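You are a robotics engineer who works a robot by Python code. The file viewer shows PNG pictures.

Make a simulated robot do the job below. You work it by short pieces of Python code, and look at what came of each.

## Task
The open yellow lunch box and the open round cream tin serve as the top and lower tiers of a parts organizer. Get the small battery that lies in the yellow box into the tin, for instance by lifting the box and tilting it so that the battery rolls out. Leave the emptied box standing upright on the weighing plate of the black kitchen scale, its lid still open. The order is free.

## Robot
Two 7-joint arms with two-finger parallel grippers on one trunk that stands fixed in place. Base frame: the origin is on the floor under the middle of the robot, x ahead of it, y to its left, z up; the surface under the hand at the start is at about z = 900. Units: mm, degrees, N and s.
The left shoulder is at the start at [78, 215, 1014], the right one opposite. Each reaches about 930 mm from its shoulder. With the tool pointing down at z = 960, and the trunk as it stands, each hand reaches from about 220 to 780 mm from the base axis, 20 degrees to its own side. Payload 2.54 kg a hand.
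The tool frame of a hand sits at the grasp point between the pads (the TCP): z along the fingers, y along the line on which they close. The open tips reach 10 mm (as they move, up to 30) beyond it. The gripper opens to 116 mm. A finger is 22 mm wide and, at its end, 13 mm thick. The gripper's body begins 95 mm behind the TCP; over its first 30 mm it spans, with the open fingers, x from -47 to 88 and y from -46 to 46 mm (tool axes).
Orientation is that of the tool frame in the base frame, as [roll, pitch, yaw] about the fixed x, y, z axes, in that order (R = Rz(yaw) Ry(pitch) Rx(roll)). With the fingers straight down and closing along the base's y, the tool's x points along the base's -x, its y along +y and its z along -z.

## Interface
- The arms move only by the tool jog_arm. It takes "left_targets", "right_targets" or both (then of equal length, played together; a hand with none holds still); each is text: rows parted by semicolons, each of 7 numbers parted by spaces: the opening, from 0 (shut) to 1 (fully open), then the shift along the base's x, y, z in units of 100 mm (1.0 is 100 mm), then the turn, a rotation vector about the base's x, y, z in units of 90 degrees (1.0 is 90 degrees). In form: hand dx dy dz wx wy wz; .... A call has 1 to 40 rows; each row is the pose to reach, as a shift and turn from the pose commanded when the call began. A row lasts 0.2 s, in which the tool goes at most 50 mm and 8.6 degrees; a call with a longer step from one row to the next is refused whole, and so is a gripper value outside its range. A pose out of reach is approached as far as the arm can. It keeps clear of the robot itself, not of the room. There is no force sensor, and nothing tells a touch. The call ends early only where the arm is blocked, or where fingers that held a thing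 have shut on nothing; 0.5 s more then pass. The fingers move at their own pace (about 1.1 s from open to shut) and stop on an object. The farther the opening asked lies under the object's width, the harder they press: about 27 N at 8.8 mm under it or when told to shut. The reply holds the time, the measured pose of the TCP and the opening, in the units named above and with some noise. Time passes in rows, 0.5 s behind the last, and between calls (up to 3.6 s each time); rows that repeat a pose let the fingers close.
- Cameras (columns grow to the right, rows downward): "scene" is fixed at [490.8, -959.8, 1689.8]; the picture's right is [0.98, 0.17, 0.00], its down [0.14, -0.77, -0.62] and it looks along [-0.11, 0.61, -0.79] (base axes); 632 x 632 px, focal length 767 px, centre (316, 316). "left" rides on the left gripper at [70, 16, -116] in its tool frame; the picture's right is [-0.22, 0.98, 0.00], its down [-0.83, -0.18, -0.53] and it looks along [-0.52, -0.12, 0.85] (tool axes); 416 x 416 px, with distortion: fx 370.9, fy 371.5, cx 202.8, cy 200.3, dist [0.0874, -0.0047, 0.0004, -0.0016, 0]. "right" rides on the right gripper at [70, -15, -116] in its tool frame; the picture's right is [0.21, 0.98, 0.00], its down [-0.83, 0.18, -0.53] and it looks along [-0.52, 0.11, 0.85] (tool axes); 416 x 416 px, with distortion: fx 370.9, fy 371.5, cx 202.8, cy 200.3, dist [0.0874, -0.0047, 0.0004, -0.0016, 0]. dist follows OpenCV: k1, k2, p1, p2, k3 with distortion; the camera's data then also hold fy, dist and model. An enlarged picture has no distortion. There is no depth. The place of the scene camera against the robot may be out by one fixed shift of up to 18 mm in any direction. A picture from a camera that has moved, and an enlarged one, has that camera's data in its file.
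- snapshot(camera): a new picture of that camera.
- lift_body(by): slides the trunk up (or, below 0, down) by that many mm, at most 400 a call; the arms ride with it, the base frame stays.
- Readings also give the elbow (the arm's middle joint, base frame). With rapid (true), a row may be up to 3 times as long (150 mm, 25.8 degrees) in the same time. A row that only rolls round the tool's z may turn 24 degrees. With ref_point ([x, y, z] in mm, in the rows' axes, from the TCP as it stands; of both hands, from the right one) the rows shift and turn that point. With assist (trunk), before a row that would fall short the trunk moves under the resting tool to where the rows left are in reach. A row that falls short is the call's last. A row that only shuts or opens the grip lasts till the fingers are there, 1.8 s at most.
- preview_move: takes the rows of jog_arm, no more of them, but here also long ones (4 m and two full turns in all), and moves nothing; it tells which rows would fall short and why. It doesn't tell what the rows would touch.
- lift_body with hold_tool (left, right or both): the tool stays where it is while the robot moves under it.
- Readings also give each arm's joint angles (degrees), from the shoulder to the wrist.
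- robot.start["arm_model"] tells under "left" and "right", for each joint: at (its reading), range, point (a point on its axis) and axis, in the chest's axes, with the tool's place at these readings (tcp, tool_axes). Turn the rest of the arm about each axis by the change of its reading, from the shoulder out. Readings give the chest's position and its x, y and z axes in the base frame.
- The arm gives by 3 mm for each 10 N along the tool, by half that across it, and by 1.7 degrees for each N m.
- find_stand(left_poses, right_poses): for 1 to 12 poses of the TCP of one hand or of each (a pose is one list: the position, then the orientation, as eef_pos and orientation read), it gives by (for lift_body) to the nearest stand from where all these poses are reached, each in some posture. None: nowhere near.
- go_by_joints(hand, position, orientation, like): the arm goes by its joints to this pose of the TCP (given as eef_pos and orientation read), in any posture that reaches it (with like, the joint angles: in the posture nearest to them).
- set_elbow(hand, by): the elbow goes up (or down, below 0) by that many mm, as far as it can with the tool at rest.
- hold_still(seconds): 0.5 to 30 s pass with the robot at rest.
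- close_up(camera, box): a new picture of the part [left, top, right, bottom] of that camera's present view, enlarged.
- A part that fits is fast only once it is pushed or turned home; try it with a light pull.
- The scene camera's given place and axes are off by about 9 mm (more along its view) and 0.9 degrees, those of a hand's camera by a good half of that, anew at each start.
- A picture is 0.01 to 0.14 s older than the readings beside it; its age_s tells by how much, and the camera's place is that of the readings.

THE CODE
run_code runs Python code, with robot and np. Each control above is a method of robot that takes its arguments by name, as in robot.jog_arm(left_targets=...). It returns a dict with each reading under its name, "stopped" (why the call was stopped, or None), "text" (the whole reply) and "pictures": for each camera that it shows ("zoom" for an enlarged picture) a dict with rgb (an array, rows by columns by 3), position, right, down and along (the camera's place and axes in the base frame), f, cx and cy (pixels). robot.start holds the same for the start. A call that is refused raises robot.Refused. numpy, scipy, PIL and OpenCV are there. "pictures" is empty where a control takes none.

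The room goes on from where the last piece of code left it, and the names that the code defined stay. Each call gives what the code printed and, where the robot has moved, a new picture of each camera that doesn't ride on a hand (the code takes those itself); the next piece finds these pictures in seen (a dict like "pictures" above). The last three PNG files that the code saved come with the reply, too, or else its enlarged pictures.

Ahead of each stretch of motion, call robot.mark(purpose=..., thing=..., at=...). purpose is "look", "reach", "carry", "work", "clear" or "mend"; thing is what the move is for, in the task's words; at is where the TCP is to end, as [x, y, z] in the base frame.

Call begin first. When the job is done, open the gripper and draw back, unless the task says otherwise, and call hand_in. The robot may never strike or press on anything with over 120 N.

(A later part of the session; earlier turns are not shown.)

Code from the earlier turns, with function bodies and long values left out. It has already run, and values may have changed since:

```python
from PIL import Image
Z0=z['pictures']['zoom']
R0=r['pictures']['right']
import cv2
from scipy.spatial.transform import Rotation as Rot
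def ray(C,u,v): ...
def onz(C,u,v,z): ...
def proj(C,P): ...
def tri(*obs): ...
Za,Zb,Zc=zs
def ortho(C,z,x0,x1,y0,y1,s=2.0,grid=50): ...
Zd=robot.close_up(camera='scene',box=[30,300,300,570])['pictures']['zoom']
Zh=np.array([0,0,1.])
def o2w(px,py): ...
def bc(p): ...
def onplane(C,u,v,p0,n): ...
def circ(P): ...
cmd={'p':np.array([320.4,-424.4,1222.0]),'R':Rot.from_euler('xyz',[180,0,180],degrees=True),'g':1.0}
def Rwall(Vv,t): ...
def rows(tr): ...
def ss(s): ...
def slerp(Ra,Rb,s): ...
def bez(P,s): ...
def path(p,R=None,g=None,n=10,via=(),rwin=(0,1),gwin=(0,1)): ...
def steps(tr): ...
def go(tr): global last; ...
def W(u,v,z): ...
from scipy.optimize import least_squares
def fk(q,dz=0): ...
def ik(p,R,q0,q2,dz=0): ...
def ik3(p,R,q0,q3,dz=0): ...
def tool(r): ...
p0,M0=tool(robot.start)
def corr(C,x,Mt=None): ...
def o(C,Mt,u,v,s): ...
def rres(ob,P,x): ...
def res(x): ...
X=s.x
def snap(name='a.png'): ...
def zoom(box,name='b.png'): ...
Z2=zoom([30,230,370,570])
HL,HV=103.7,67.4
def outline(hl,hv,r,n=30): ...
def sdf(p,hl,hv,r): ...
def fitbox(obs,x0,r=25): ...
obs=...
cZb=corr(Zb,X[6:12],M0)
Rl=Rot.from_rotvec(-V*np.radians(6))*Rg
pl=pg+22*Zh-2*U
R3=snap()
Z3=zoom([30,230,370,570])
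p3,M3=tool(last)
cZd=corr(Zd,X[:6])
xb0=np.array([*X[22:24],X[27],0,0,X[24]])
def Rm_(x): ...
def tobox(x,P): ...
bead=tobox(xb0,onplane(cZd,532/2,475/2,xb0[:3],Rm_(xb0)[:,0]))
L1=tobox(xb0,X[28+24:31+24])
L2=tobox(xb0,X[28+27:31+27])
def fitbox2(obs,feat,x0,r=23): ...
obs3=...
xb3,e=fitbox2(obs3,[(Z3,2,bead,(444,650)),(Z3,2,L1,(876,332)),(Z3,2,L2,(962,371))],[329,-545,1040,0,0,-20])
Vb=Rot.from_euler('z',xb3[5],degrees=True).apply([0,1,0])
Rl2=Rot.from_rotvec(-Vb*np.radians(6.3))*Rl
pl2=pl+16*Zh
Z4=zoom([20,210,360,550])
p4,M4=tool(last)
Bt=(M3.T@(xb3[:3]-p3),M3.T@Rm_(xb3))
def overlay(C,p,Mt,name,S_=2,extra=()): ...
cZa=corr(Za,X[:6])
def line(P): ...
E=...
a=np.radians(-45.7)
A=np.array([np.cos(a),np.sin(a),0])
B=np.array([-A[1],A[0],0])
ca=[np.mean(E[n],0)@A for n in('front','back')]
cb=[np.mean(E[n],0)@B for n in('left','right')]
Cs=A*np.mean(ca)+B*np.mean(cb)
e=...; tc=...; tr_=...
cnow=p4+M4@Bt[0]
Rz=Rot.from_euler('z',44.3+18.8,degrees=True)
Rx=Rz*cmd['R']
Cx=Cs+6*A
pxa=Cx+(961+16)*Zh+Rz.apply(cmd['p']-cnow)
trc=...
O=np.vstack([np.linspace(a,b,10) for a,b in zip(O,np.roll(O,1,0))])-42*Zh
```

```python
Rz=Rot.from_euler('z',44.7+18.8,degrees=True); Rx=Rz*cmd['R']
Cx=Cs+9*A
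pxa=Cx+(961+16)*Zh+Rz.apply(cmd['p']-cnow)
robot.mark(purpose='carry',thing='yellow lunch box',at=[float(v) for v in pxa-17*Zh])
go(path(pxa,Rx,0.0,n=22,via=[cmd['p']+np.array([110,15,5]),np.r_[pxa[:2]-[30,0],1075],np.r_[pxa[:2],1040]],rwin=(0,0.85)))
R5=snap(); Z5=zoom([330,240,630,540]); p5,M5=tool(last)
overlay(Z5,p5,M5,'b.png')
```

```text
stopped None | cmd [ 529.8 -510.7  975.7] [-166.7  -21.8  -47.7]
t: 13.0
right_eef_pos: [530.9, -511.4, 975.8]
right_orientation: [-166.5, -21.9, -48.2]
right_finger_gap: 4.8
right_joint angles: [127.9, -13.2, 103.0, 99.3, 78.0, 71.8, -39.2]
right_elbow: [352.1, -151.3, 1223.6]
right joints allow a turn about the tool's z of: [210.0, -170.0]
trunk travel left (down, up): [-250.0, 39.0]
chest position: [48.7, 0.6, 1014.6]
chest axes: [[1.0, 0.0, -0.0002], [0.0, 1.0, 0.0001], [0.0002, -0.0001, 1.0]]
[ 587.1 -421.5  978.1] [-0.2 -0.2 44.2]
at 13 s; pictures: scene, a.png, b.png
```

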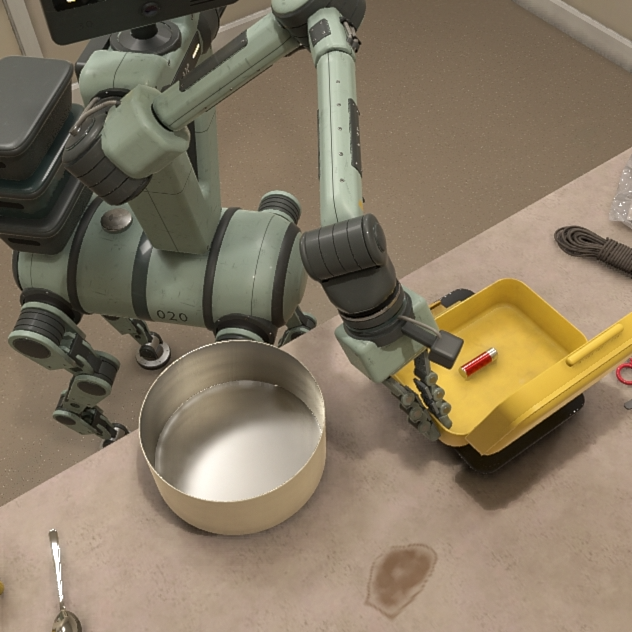

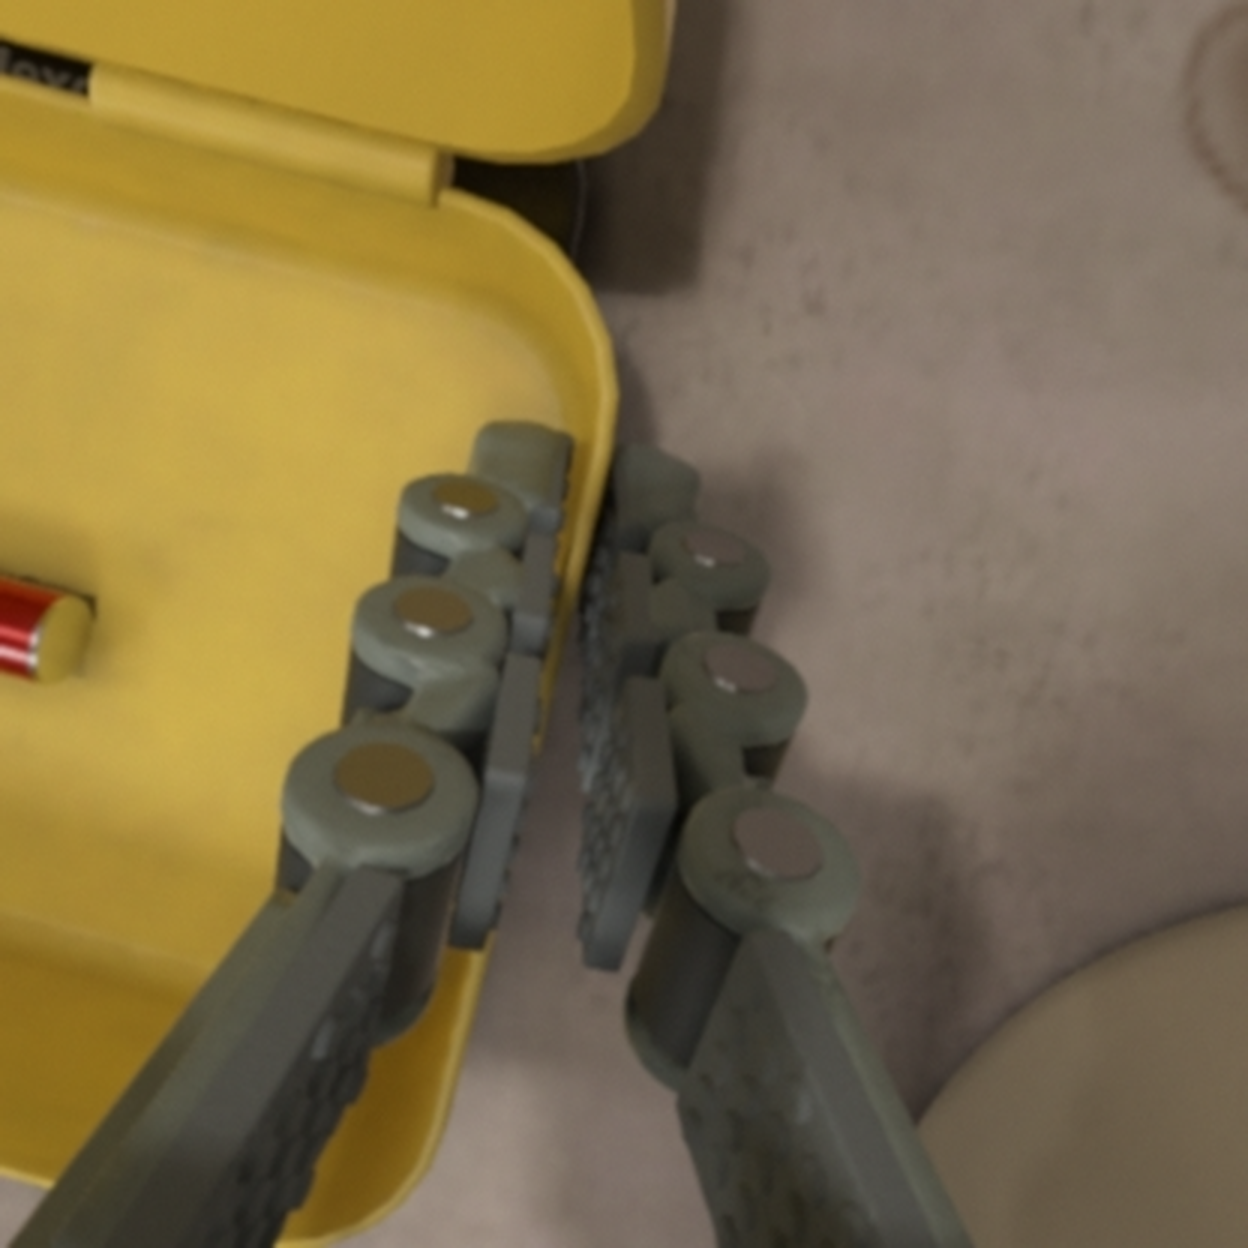

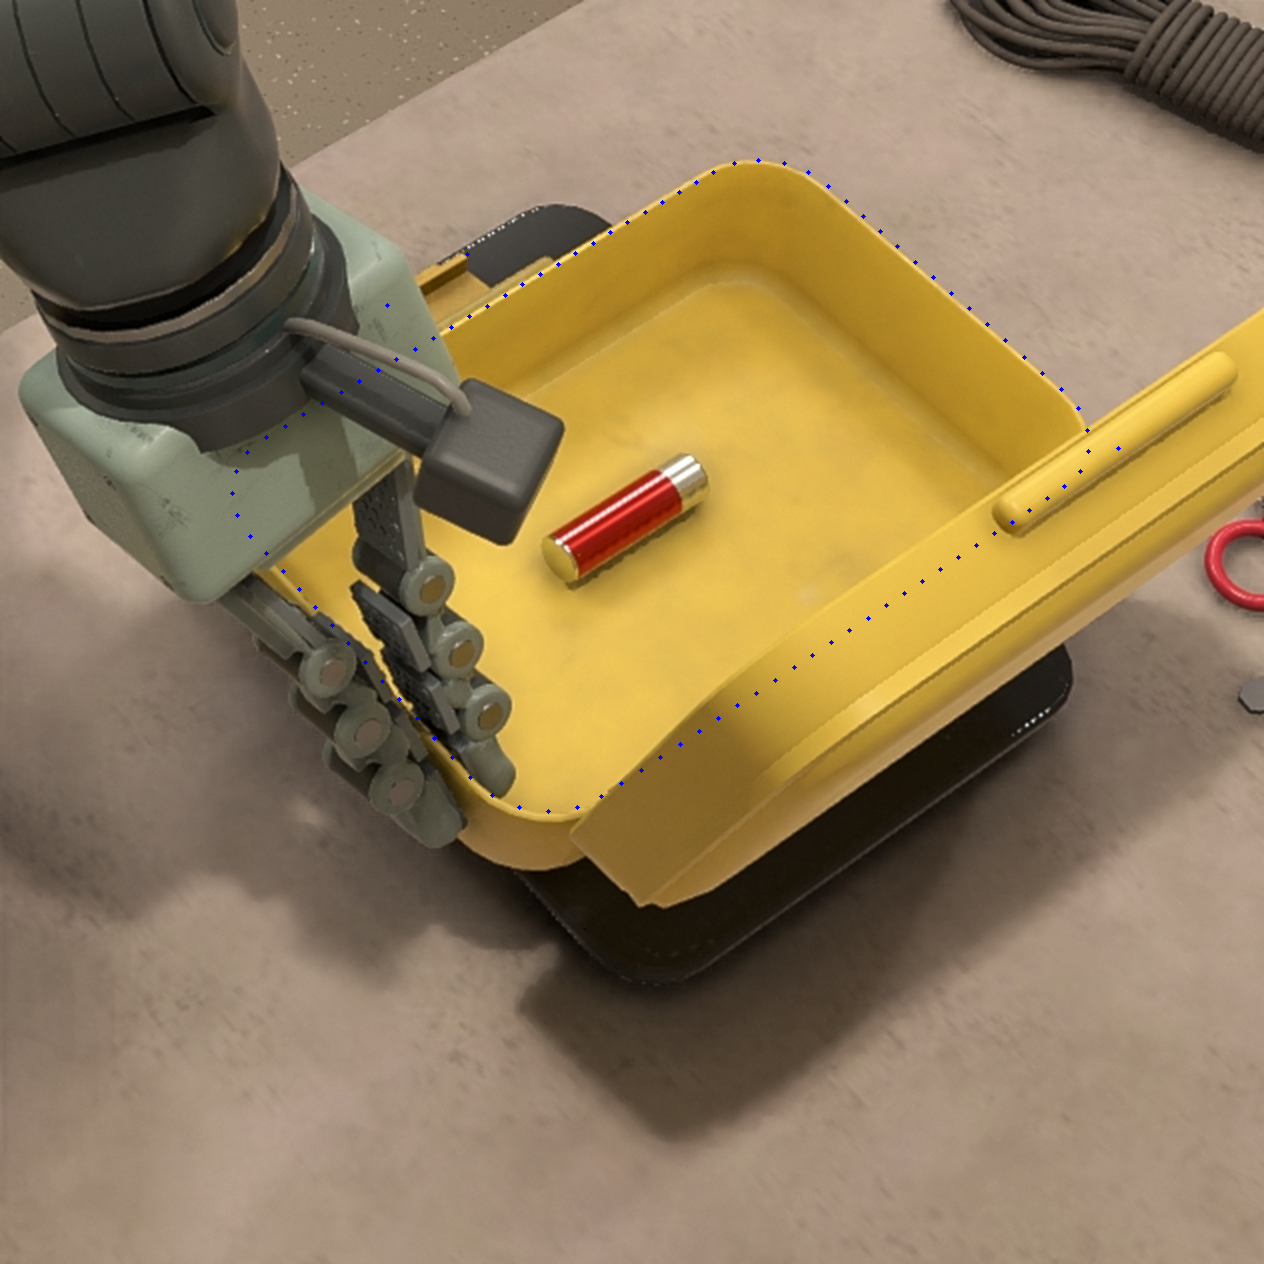

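```python
cR0=corr(R0,X[6:12],M0)
print('logo x',tri((R5,55/3,77/3),(cZa,697/1.5,594/1.5)))
for z in (982,984,986,988):
    P=[onz(cZd,u/2,v/2,z) for u,v in [(533,712),(580,800),(680,882),(800,929),(900,942),(1010,932)]]+[onz(cZb,u/2,v/2,z) for u,v in [(640,60),(644,180),(628,290),(540,432),(440,507)]]
    print(z,circ(P))
Zt=zoom([120,320,350,550],'a.png')
for z in (912,919,926): print(z,(onz(R5,583/3,200/3,z)-Cs)@B,(onz(cZa,470/1.5,738/1.5,z)-Cs)@B)
C=robot.close_up(camera='right',box=[0,0,70,70])['pictures']['zoom']; R5z=corr(C,X[6:12],M5); Image.fromarray(np.clip(C['rgb']*1.5,0,255).astype(np.uint8)).resize((832,832),Image.LANCZOS).save('b.png')
Image.fromarray(Za['rgb'][360:440,410:500]).resize((900,800),Image.LANCZOS).save('c.png')
```

```text
logo x (array([ 649. , -470.3,  917.4]), [1.6, 1.6])
982 (array([ 325.1, -552.2]), np.float64(97.57925617990617), array([ 0.2,  0.9,  0. , -0.4, -0.4, -0.4, -0.5, -0.8,  0.5, -0.1,  0.8]))
984 (array([ 325.1, -552.5]), np.float64(97.839183773773), array([-0.2,  0.6,  0. , -0.2, -0.1, -0.1, -0.2, -0.5,  0.6, -0.3,  0.3]))
986 (array([ 325.2, -552.9]), np.float64(98.10497389984766), array([-0.7,  0.4,  0. , -0. ,  0.1,  0.2,  0.2, -0.2,  0.8, -0.5, -0.3]))
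988 (array([ 325.2, -553.3]), np.float64(98.37658628573344), array([-1.1,  0.1, -0. ,  0.1,  0.4,  0.5,  0.5,  0.1,  0.9, -0.7, -0.8]))
912 -79.27842443995078 -80.04683586264466
919 -80.73617110557106 -83.21430595587547
926 -82.19391777119132 -86.38177604910612
at 13 s; pictures: a.png, b.png, c.png
```

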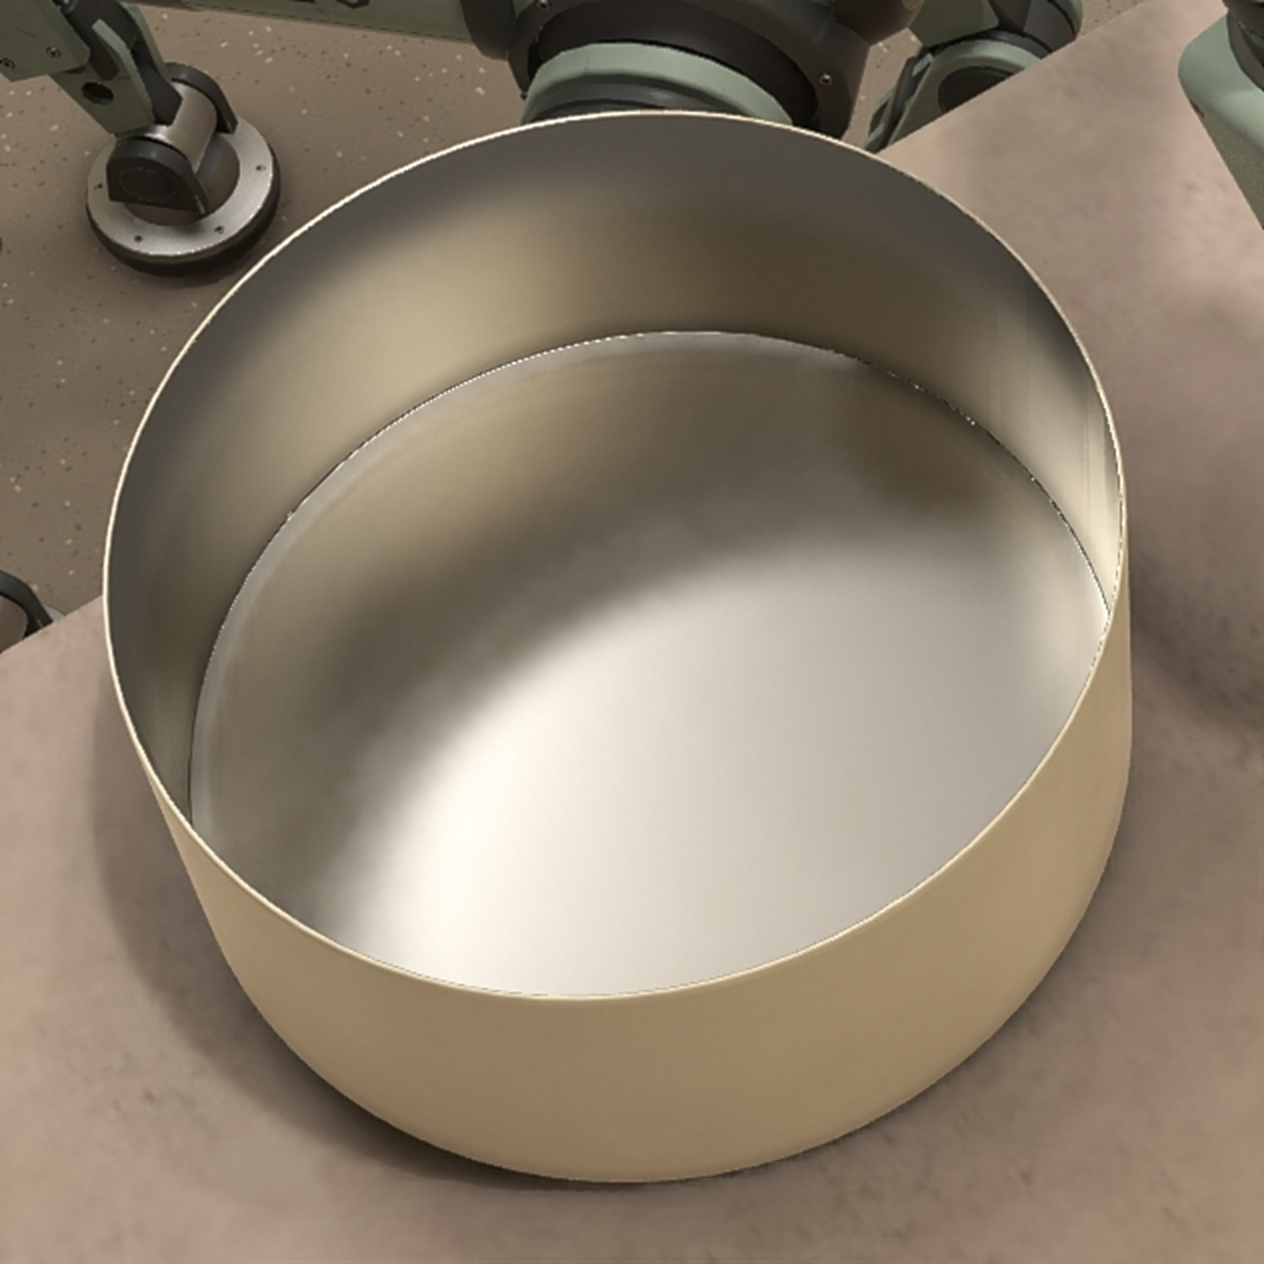

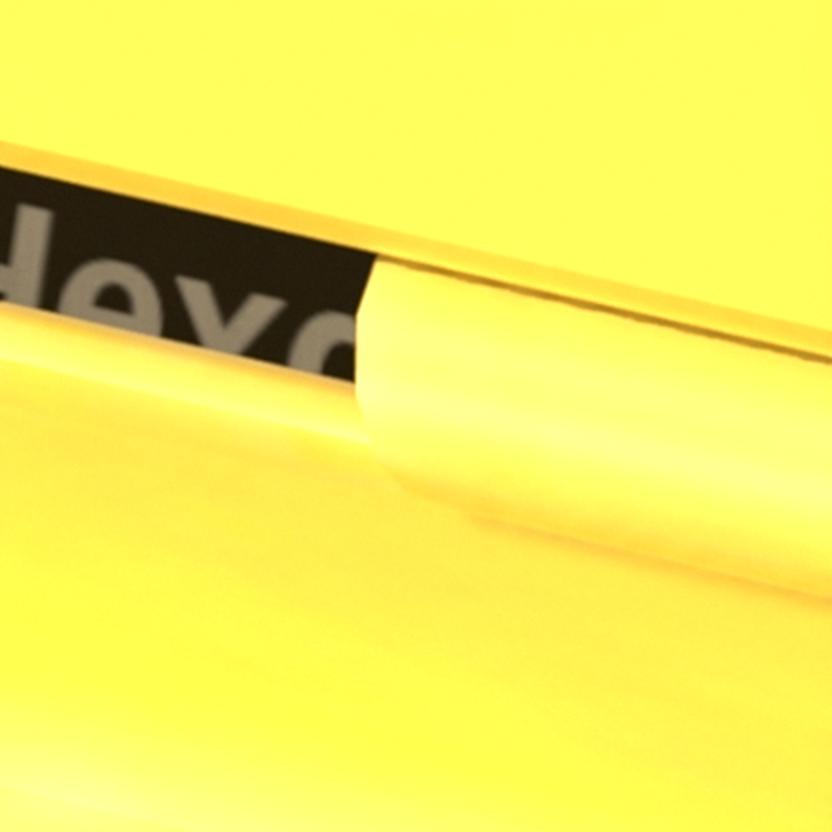

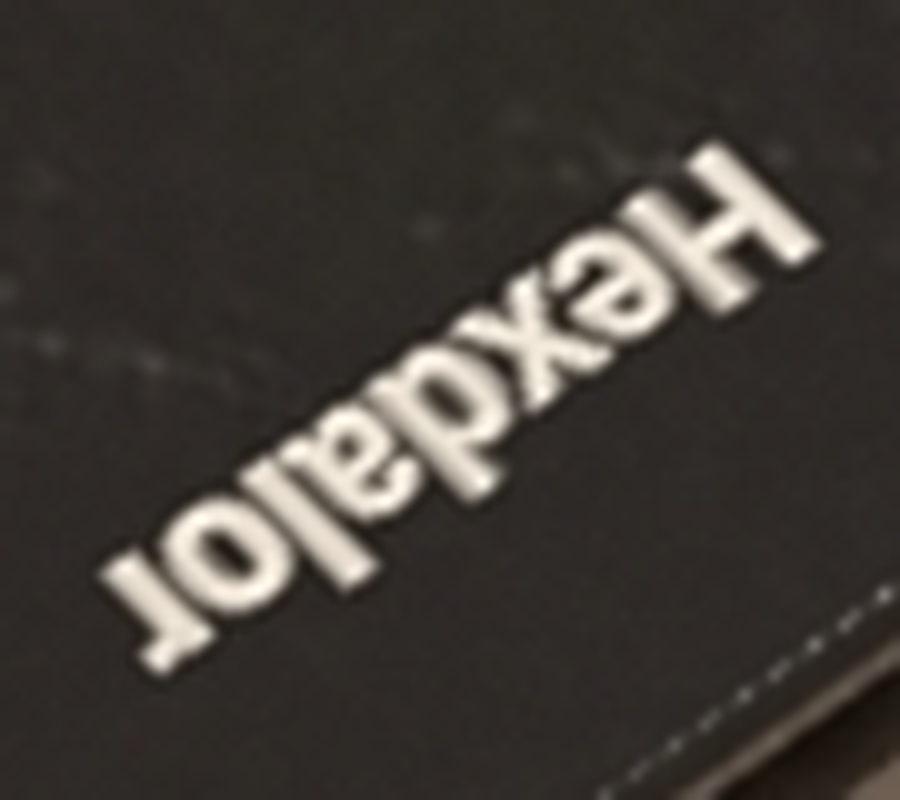

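```python
print('logo x',tri((R5z,110.75,165.75),(cZa,462.3,393.3)), tri((R5z,17.5,103.5),(cZa,483.3,389.8)))
px=cmd['p']-18.5*Zh+np.array([0,1,0])
go(path(px,n=4))
R6=snap(); Z6=zoom([330,240,630,540]); p6,M6=tool(last)
overlay(Z6,p6,M6,'b.png')
```

```text
logo x (array([ 647.5, -470.3,  919.2]), [1.5, 1.5]) (array([ 657.5, -465.5,  917.3]), [1.6, 1.6])
stopped None | cmd [ 529.8 -509.7  957.2] [-166.7  -21.8  -47.7]
t: 14.2
right_eef_pos: [529.3, -508.8, 960.3]
right_orientation: [-166.7, -21.9, -47.7]
right_finger_gap: 4.8
right_joint angles: [126.9, -13.1, 104.0, 100.7, 79.5, 70.5, -41.2]
right_elbow: [352.8, -156.3, 1218.1]
right joints allow a turn about the tool's z of: [210.0, -170.0]
trunk travel left (down, up): [-250.0, 39.0]
chest position: [48.5, 0.8, 1014.7]
chest axes: [[1.0, 0.0, 0.0001], [0.0, 1.0, -0.0001], [-0.0001, 0.0001, 1.0]]
[ 584.9 -418.5  962.3] [-0.2  0.  44.6]
at 14 s; pictures: scene, a.png, b.png
```

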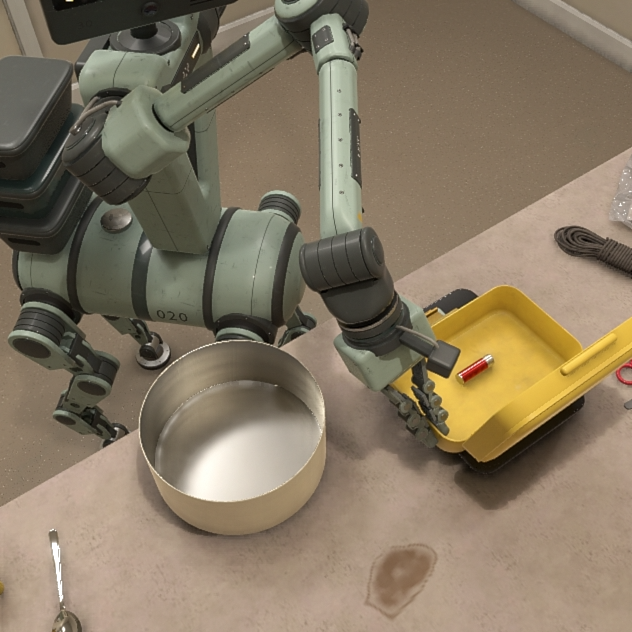

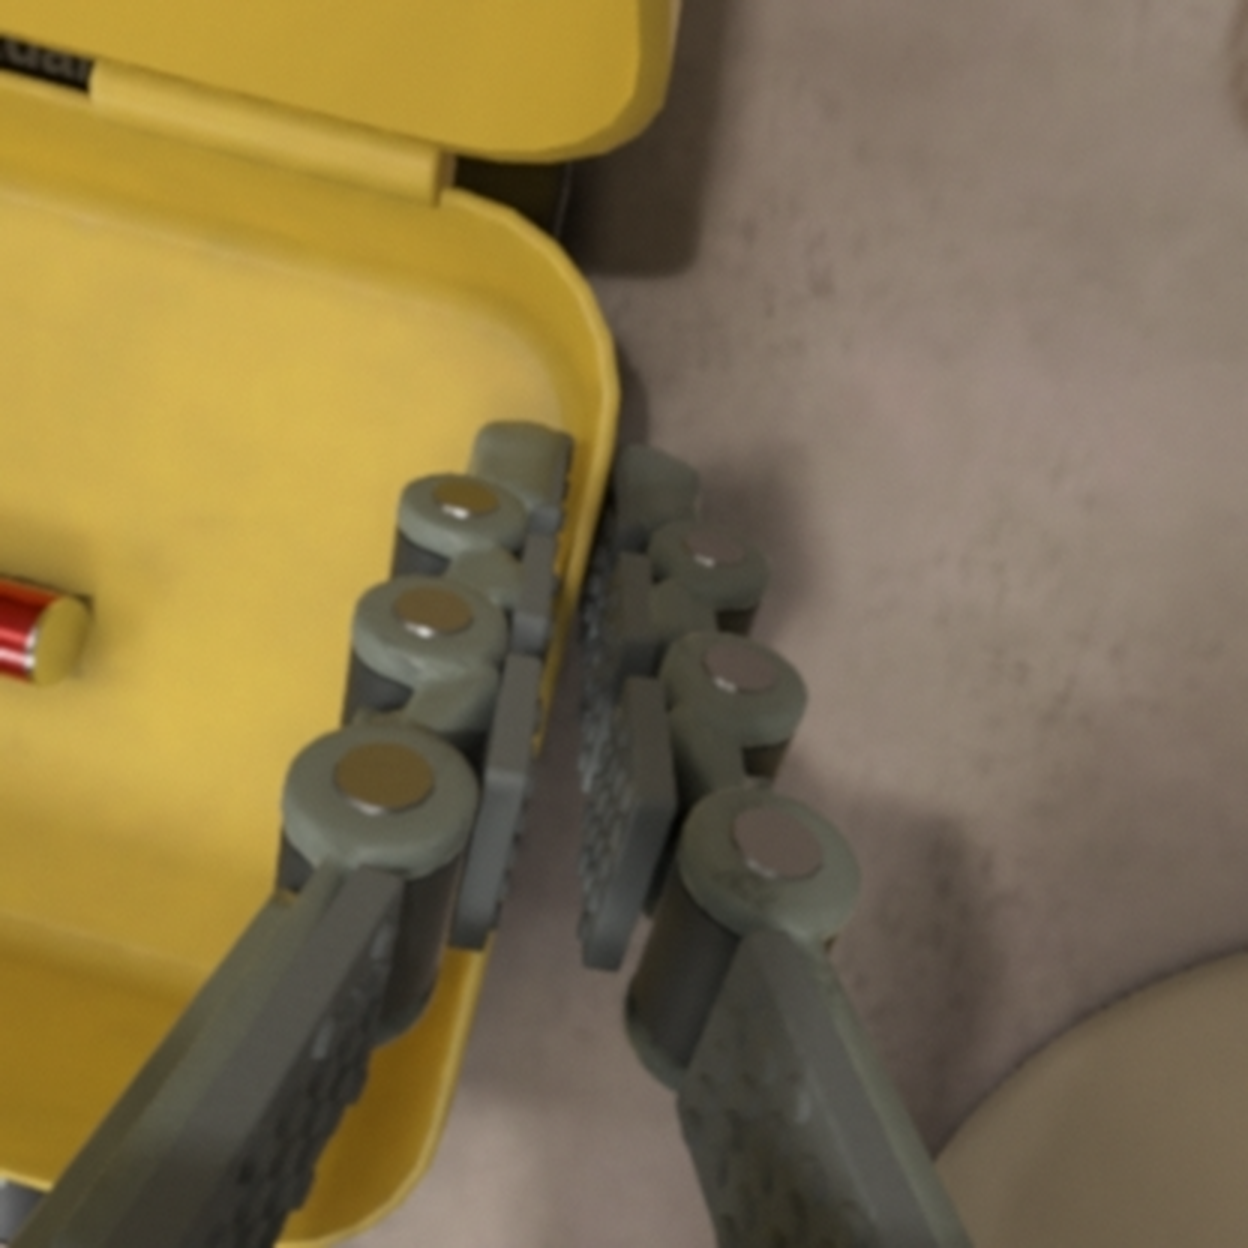

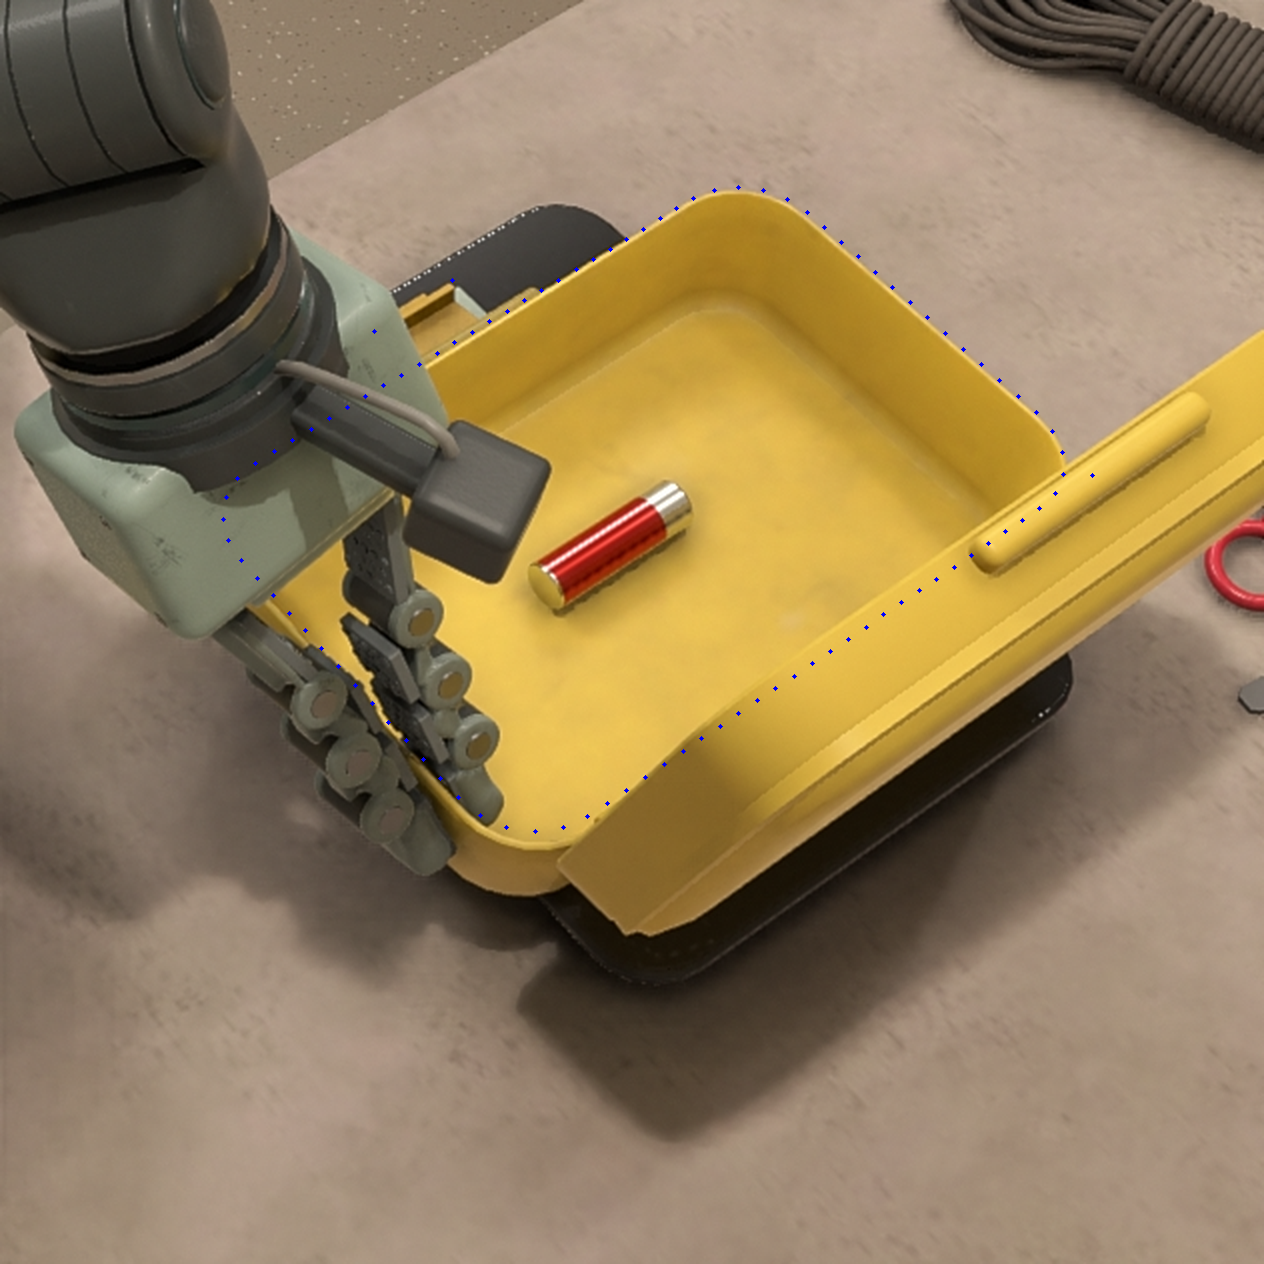

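```python
g5=cv2.cvtColor(Z5['rgb'],cv2.COLOR_RGB2GRAY); g6=cv2.cvtColor(Z6['rgb'],cv2.COLOR_RGB2GRAY)
def track(Ca,Cb_,L,guess):
    ga=cv2.cvtColor(Ca['rgb'],cv2.COLOR_RGB2GRAY); gb=cv2.cvtColor(Cb_['rgb'],cv2.COLOR_RGB2GRAY)
    a=np.array([l[:2] for l in L],np.float32)/2
    b,st,_=cv2.calcOpticalFlowPyrLK(ga,gb,a.reshape(-1,1,2),(a+np.float32(guess)).reshape(-1,1,2),winSize=(21,21),maxLevel=1,flags=cv2.OPTFLOW_USE_INITIAL_FLOW)
    for l,pa,pb in zip(L,a,b.reshape(-1,2)):
        P=onz(Ca,*pa,l[2])
        s=least_squares(lambda d:np.r_[(proj(Cb_,P+d)[0]-pb)/0.3,(d[:2]-exp)/0.7],np.zeros(3)); print(l,pb-pa,s.x)
exp=np.array([0,1.])
track(Z5,Z6,[(490,718,980),(400,792,975),(560,560,945),(680,475,945),(1010,515,1113),(1220,372,1113),(645,900,975),(460,262,962),(745,165,978)],(-7,14))
print(tri((R6,22/3,55/3),(cZa,410+44.2,360+39.5)))
```

```text
(490, 718, 980) [-5.9 14.6] [ -1.2   1.1 -16.6]
(400, 792, 975) [-5.2 14.5] [ -1.2   1.1 -16.8]
(560, 560, 945) [-6.9 13.7] [ -1.8   1.2 -15.8]
(680, 475, 945) [-7.9 13.6] [ -1.9   1.3 -15.6]
(1010, 515, 1113) [-11.5  19.8] [ -0.8   1.3 -17.1]
(1220, 372, 1113) [-13.6  20.2] [ -1.    1.4 -17. ]
(645, 900, 975) [-6.8 14.2] [ -0.8   1.2 -17.3]
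(460, 262, 962) [-2.3 11.5] [ -0.2   1.  -11.7]
(745, 165, 978) [-7.3 14.8] [ -1.6   1.3 -14.9]
(array([ 644.4, -472.2,  916.5]), [1.8, 1.8])
at 14 s; pictures: none, as the robot has not moved
```

```python
b1=onz(Z6,546/2,587/2,928.5); b2=onz(Z6,674/2,504/2,928.5); bat=(b1+b2)/2; db=(b2-b1)/np.linalg.norm(b2-b1); print(bat,np.linalg.norm(b2-b1),np.degrees(np.arctan2(db[1],db[0])))
Rbx=Rwall(db,0); pb=np.r_[bat[:2],1008]
zt=cmd['R'].as_matrix()[:,2]
tr1=[(cmd['p'].copy(),cmd['R'],0.22)]
g0=cmd['g']; cmd['g']=0.22
tr2=path(pb,Rbx,0.33,n=22,via=[cmd['p']-zt*85,cmd['p']-zt*85+10*Zh,pb+22*Zh-25*B],rwin=(0.17,1),gwin=(0.4,0.7)); cmd['g']=g0
print(steps(tr2))
for p,R,g in tr2[::2]:
    tip=p+R.apply([0,0,29]); cam=p+R.apply([88,-15,-95]); print((tip-Cx)@B,(tip-Cx)@A,tip[2],'cam',(cam-Cx)@A,cam[2])
print(robot.preview_move(right_targets=rows(tr1+tr2+[(pb-58*Zh,Rbx,.3)]))['text'])
```

```text
[ 580.8 -416.2  928.5] 47.84836794415606 44.763152778532195
(np.float64(12.819414170429537), np.float64(7.603325775418547))
-97.03677459455768 35.21262352106112 932.7689592428076 cam 70.3857773746445 1080.6882661893349
-100.00533502108912 30.066371437925945 945.5135587042422 cam 65.23952529150934 1093.4328656507696
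-103.91299341062165 22.40516552124566 964.7364968244025 cam 58.20540159853213 1112.4001509399038
-105.55610684384975 14.791674440730452 983.4175303654564 cam 53.47037566945848 1129.6684952432909
-100.60651697263094 8.700939397472586 996.7042796159951 cam 50.70575472583891 1140.3325336052692
-86.60311270818158 4.321455547732579 1002.66010448129 cam 47.81602054675378 1142.6061196645699
-64.96279682462348 1.1368327191859278 1001.9251758228698 cam 42.7064432624757 1137.57191570066
-40.80001250290784 -1.398794262225404 996.7077025959009 cam 34.691647533732784 1128.1071005875096
-20.30063717462681 -3.5034215864290434 989.702785826867 cam 24.96000244602345 1117.5551003701044
-7.277775676793203 -5.093311008587934 983.3487417291392 cam 15.96587971930016 1108.750289055747
-1.650145838740254 -5.9778487131185996 979.5274366522934 cam 10.396674235234274 1103.687629782907
every row is in reach
at 14 s; pictures: scene
```

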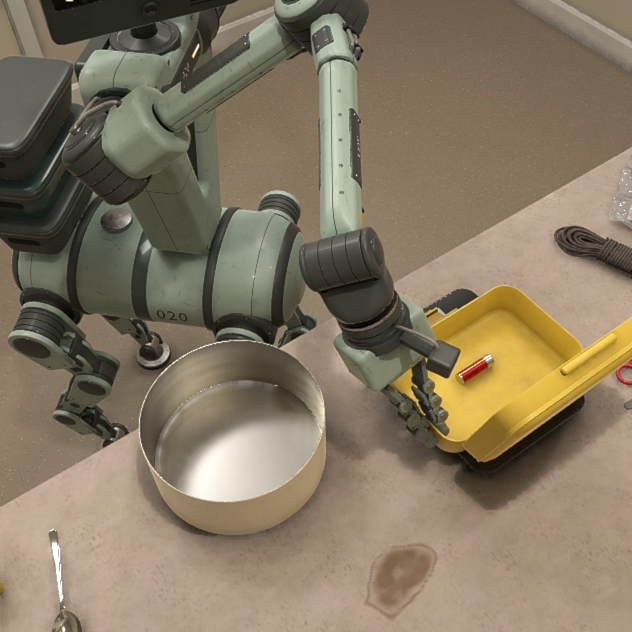

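```python
robot.mark(purpose='clear',thing='yellow lunch box',at=[float(v) for v in cmd['p']])
go(tr1)
if last['stopped'] is None and last['right_finger_gap']>20:
    robot.mark(purpose='reach',thing='small battery',at=[float(bat[0]),float(bat[1]),952.])
    go(tr2)
R7=snap(); Z7=zoom([330,240,630,540]); p7,M7=tool(last)
```

```text
stopped None | cmd [ 529.8 -509.7  957.2] [-166.7  -21.8  -47.7]
t: 15.0
right_eef_pos: [527.8, -510.4, 957.1]
right_orientation: [-166.7, -21.9, -47.6]
right_finger_gap: 25.8
right_joint angles: [126.8, -13.1, 104.1, 100.9, 79.7, 70.4, -41.4]
right_elbow: [358.1, -153.6, 1220.8]
right joints allow a turn about the tool's z of: [210.0, -170.0]
trunk travel left (down, up): [-250.0, 39.0]
chest position: [48.5, 0.8, 1014.5]
chest axes: [[1.0, 0.0, 0.0001], [0.0, 1.0, -0.0001], [-0.0001, 0.0001, 1.0]]
stopped None | cmd [ 580.8 -416.2 1008. ] [-180.     0.  -135.2]
t: 19.7
right_eef_pos: [581.9, -414.9, 1008.5]
right_orientation: [179.9, 0.0, -135.2]
right_finger_gap: 36.9
right_joint angles: [115.9, -14.5, 92.4, 70.0, 67.5, 102.3, 77.7]
right_elbow: [388.2, -149.1, 1162.6]
right joints allow a turn about the tool's z of: [90.0, -270.0]
trunk travel left (down, up): [-250.0, 39.0]
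chest position: [47.1, -0.4, 1013.6]
chest axes: [[1.0, 0.0, 0.0001], [0.0, 1.0, 0.0001], [-0.0001, -0.0001, 1.0]]
at 20 s; pictures: scene, a.png, b.png
```

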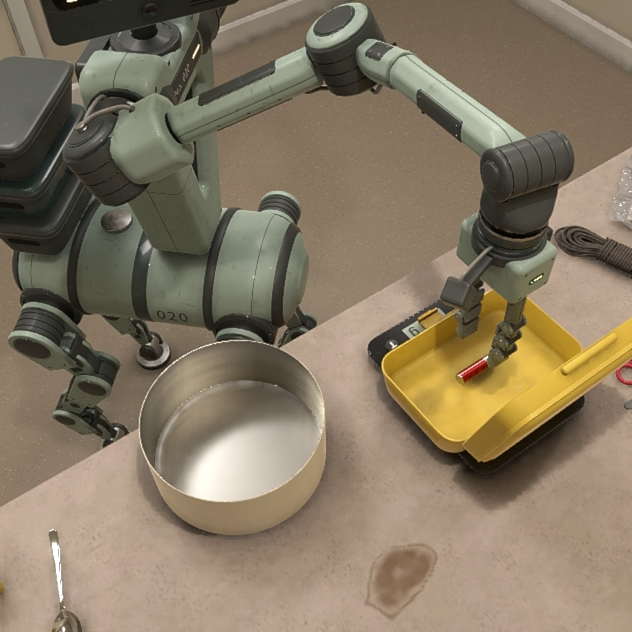

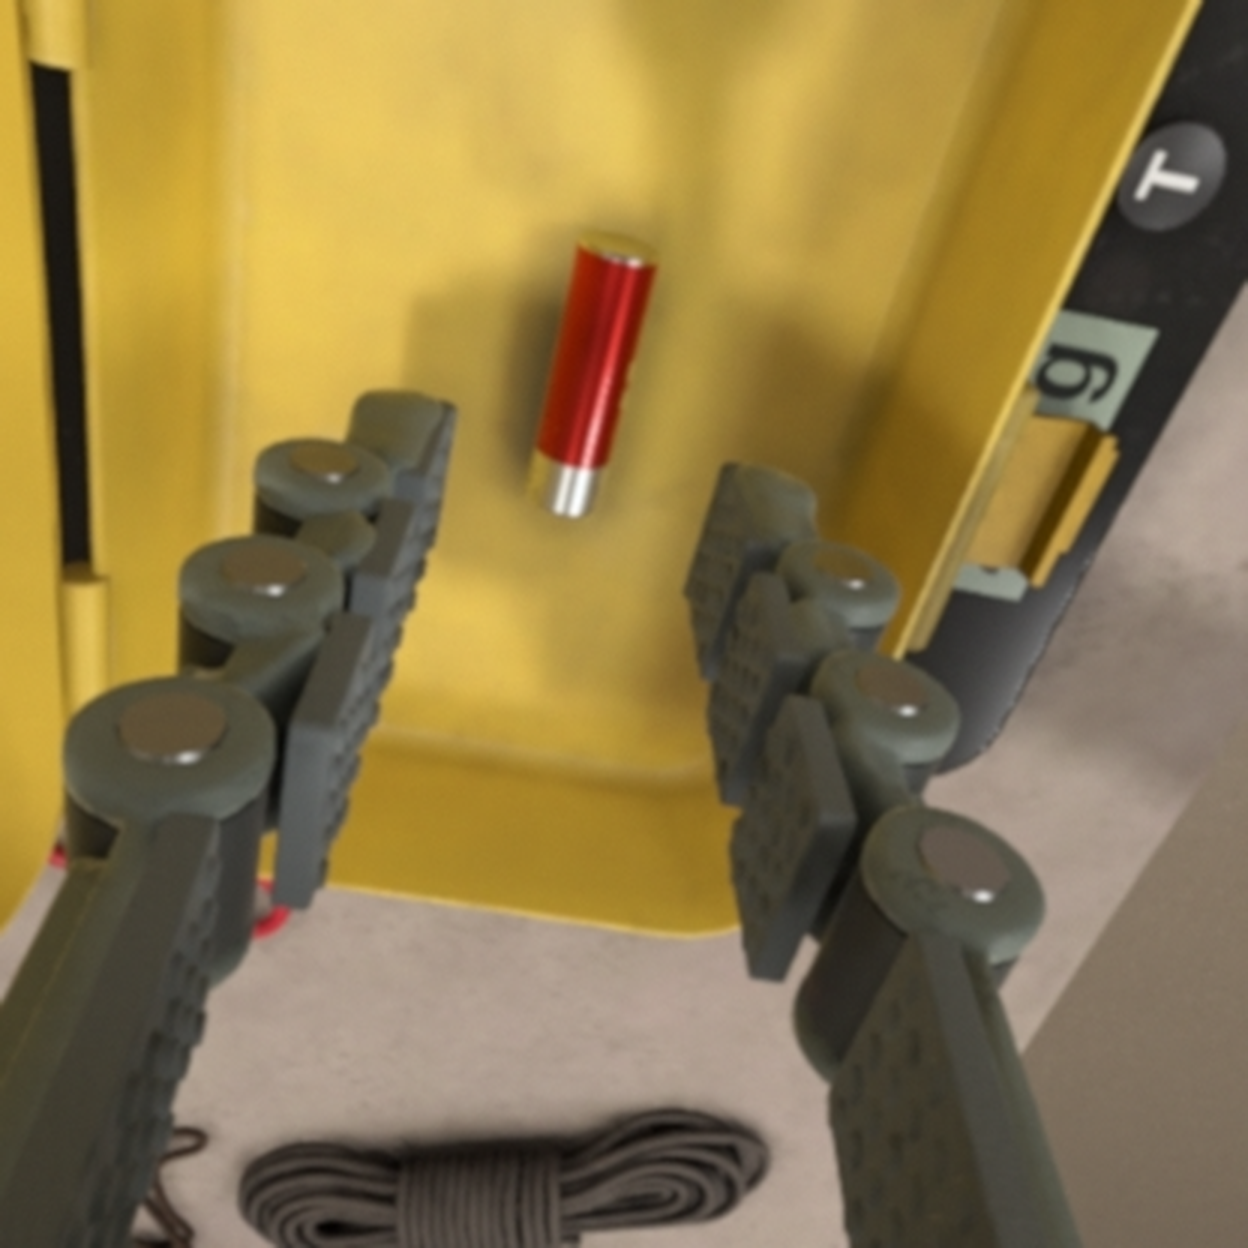

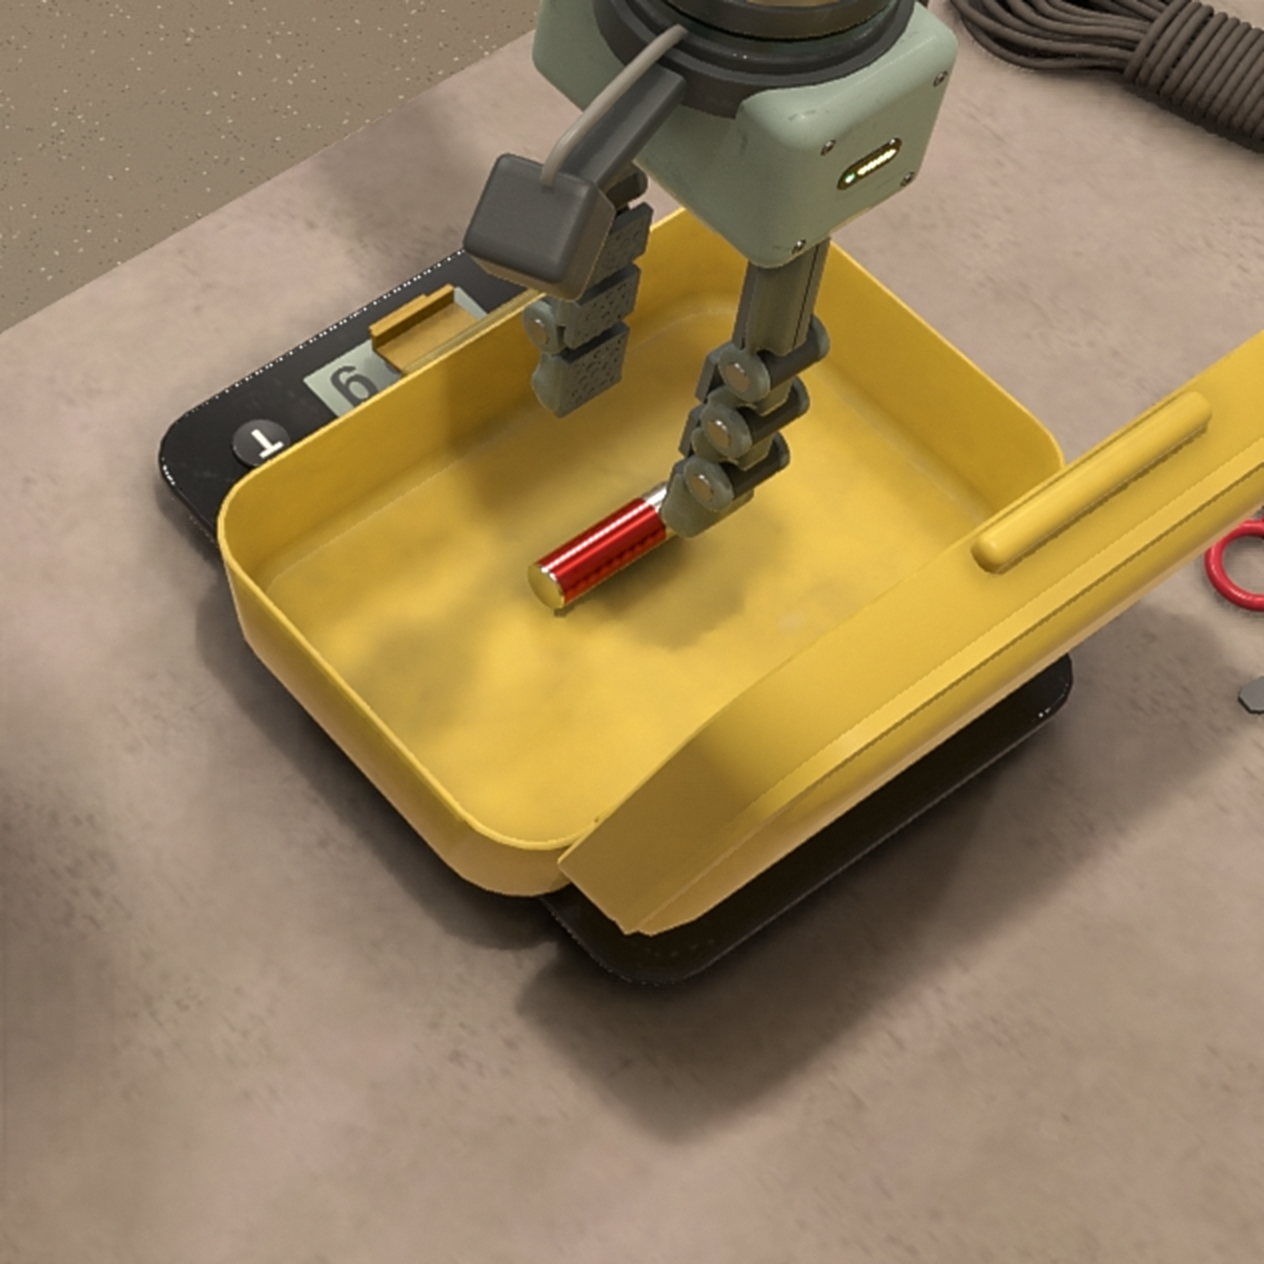

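```python
def T(a,b): return tri((R7,(a[0]+.5)/3-.5,(a[1]+.5)/3-.5),(Z7,(b[0]+.5)/2-.5,(b[1]+.5)/2-.5))
print('bat end',T((618,247),(546,587)))
print('tip +x',T((727,463),(561,417)),'tip -x',T((684,592),(621,381)))
print('btn',T((1171,176),(262,444)),'disp',T((1159,330),(304,379)))
for z in (925,928): print(z,onz(R7,617/3,246/3,z),onz(R7,563/3,492/3,z))
print('floor edge',[((onz(R7,955/3,110/3,z)-Cs)@A,(onz(Z7,400/2,497/2,z)-Cs)@A) for z in (916,919,922)])
print('tin',circ([onz(Zt,u/2,v/2,985.5) for u,v in [(106,580),(250,275),(640,113),(960,210),(1123,520),(980,835),(590,997),(250,890)]]))
for z in (895,900,905): print(z,circ([onz(Zt,u/2,v/2,z) for u,v in [(191,790),(215,640),(400,418),(690,331),(970,422),(1105,610)]]))
```

```text
bat end (array([ 564.1, -429.2,  923. ]), [0.0, 0.0])
tip +x (array([ 560.8, -404. ,  968.8]), [0.1, 0.1]) tip -x (array([ 577. , -388.8,  969.2]), [0.7, 0.7])
btn (array([ 479.7, -385.3,  914. ]), [0.7, 0.7]) disp (array([ 489.5, -359.6,  914. ]), [0.7, 0.7])
925 [ 563.7 -429.6  925. ] [ 598.  -395.6  925. ]
928 [ 563.3 -430.3  928. ] [ 597.  -396.8  928. ]
floor edge [(np.float64(-50.06503315267856), np.float64(-49.830872834754956)), (np.float64(-49.14547001099277), np.float64(-48.37492445912041)), (np.float64(-48.225906869307025), np.float64(-46.91897608348595))]
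tin (array([ 325.7, -554.2]), np.float64(97.05242573991212), array([ 0. , -0.2,  0.2, -0.2,  0.2, -0.1, -0.1,  0.2]))
895 (array([ 323.3, -549. ]), np.float64(97.28342550157168), array([-0.2,  0.3, -0.1,  0.1, -0.1,  0.1]))
900 (array([ 324.4, -551.5]), np.float64(96.66755389047684), array([-0.2,  0.3, -0.1,  0.1, -0.1,  0.1]))
905 (array([ 325.5, -554. ]), np.float64(96.05168227937762), array([-0.2,  0.3, -0.1,  0.1, -0.1,  0.1]))
at 20 s; pictures: none, as the robot has not moved
```

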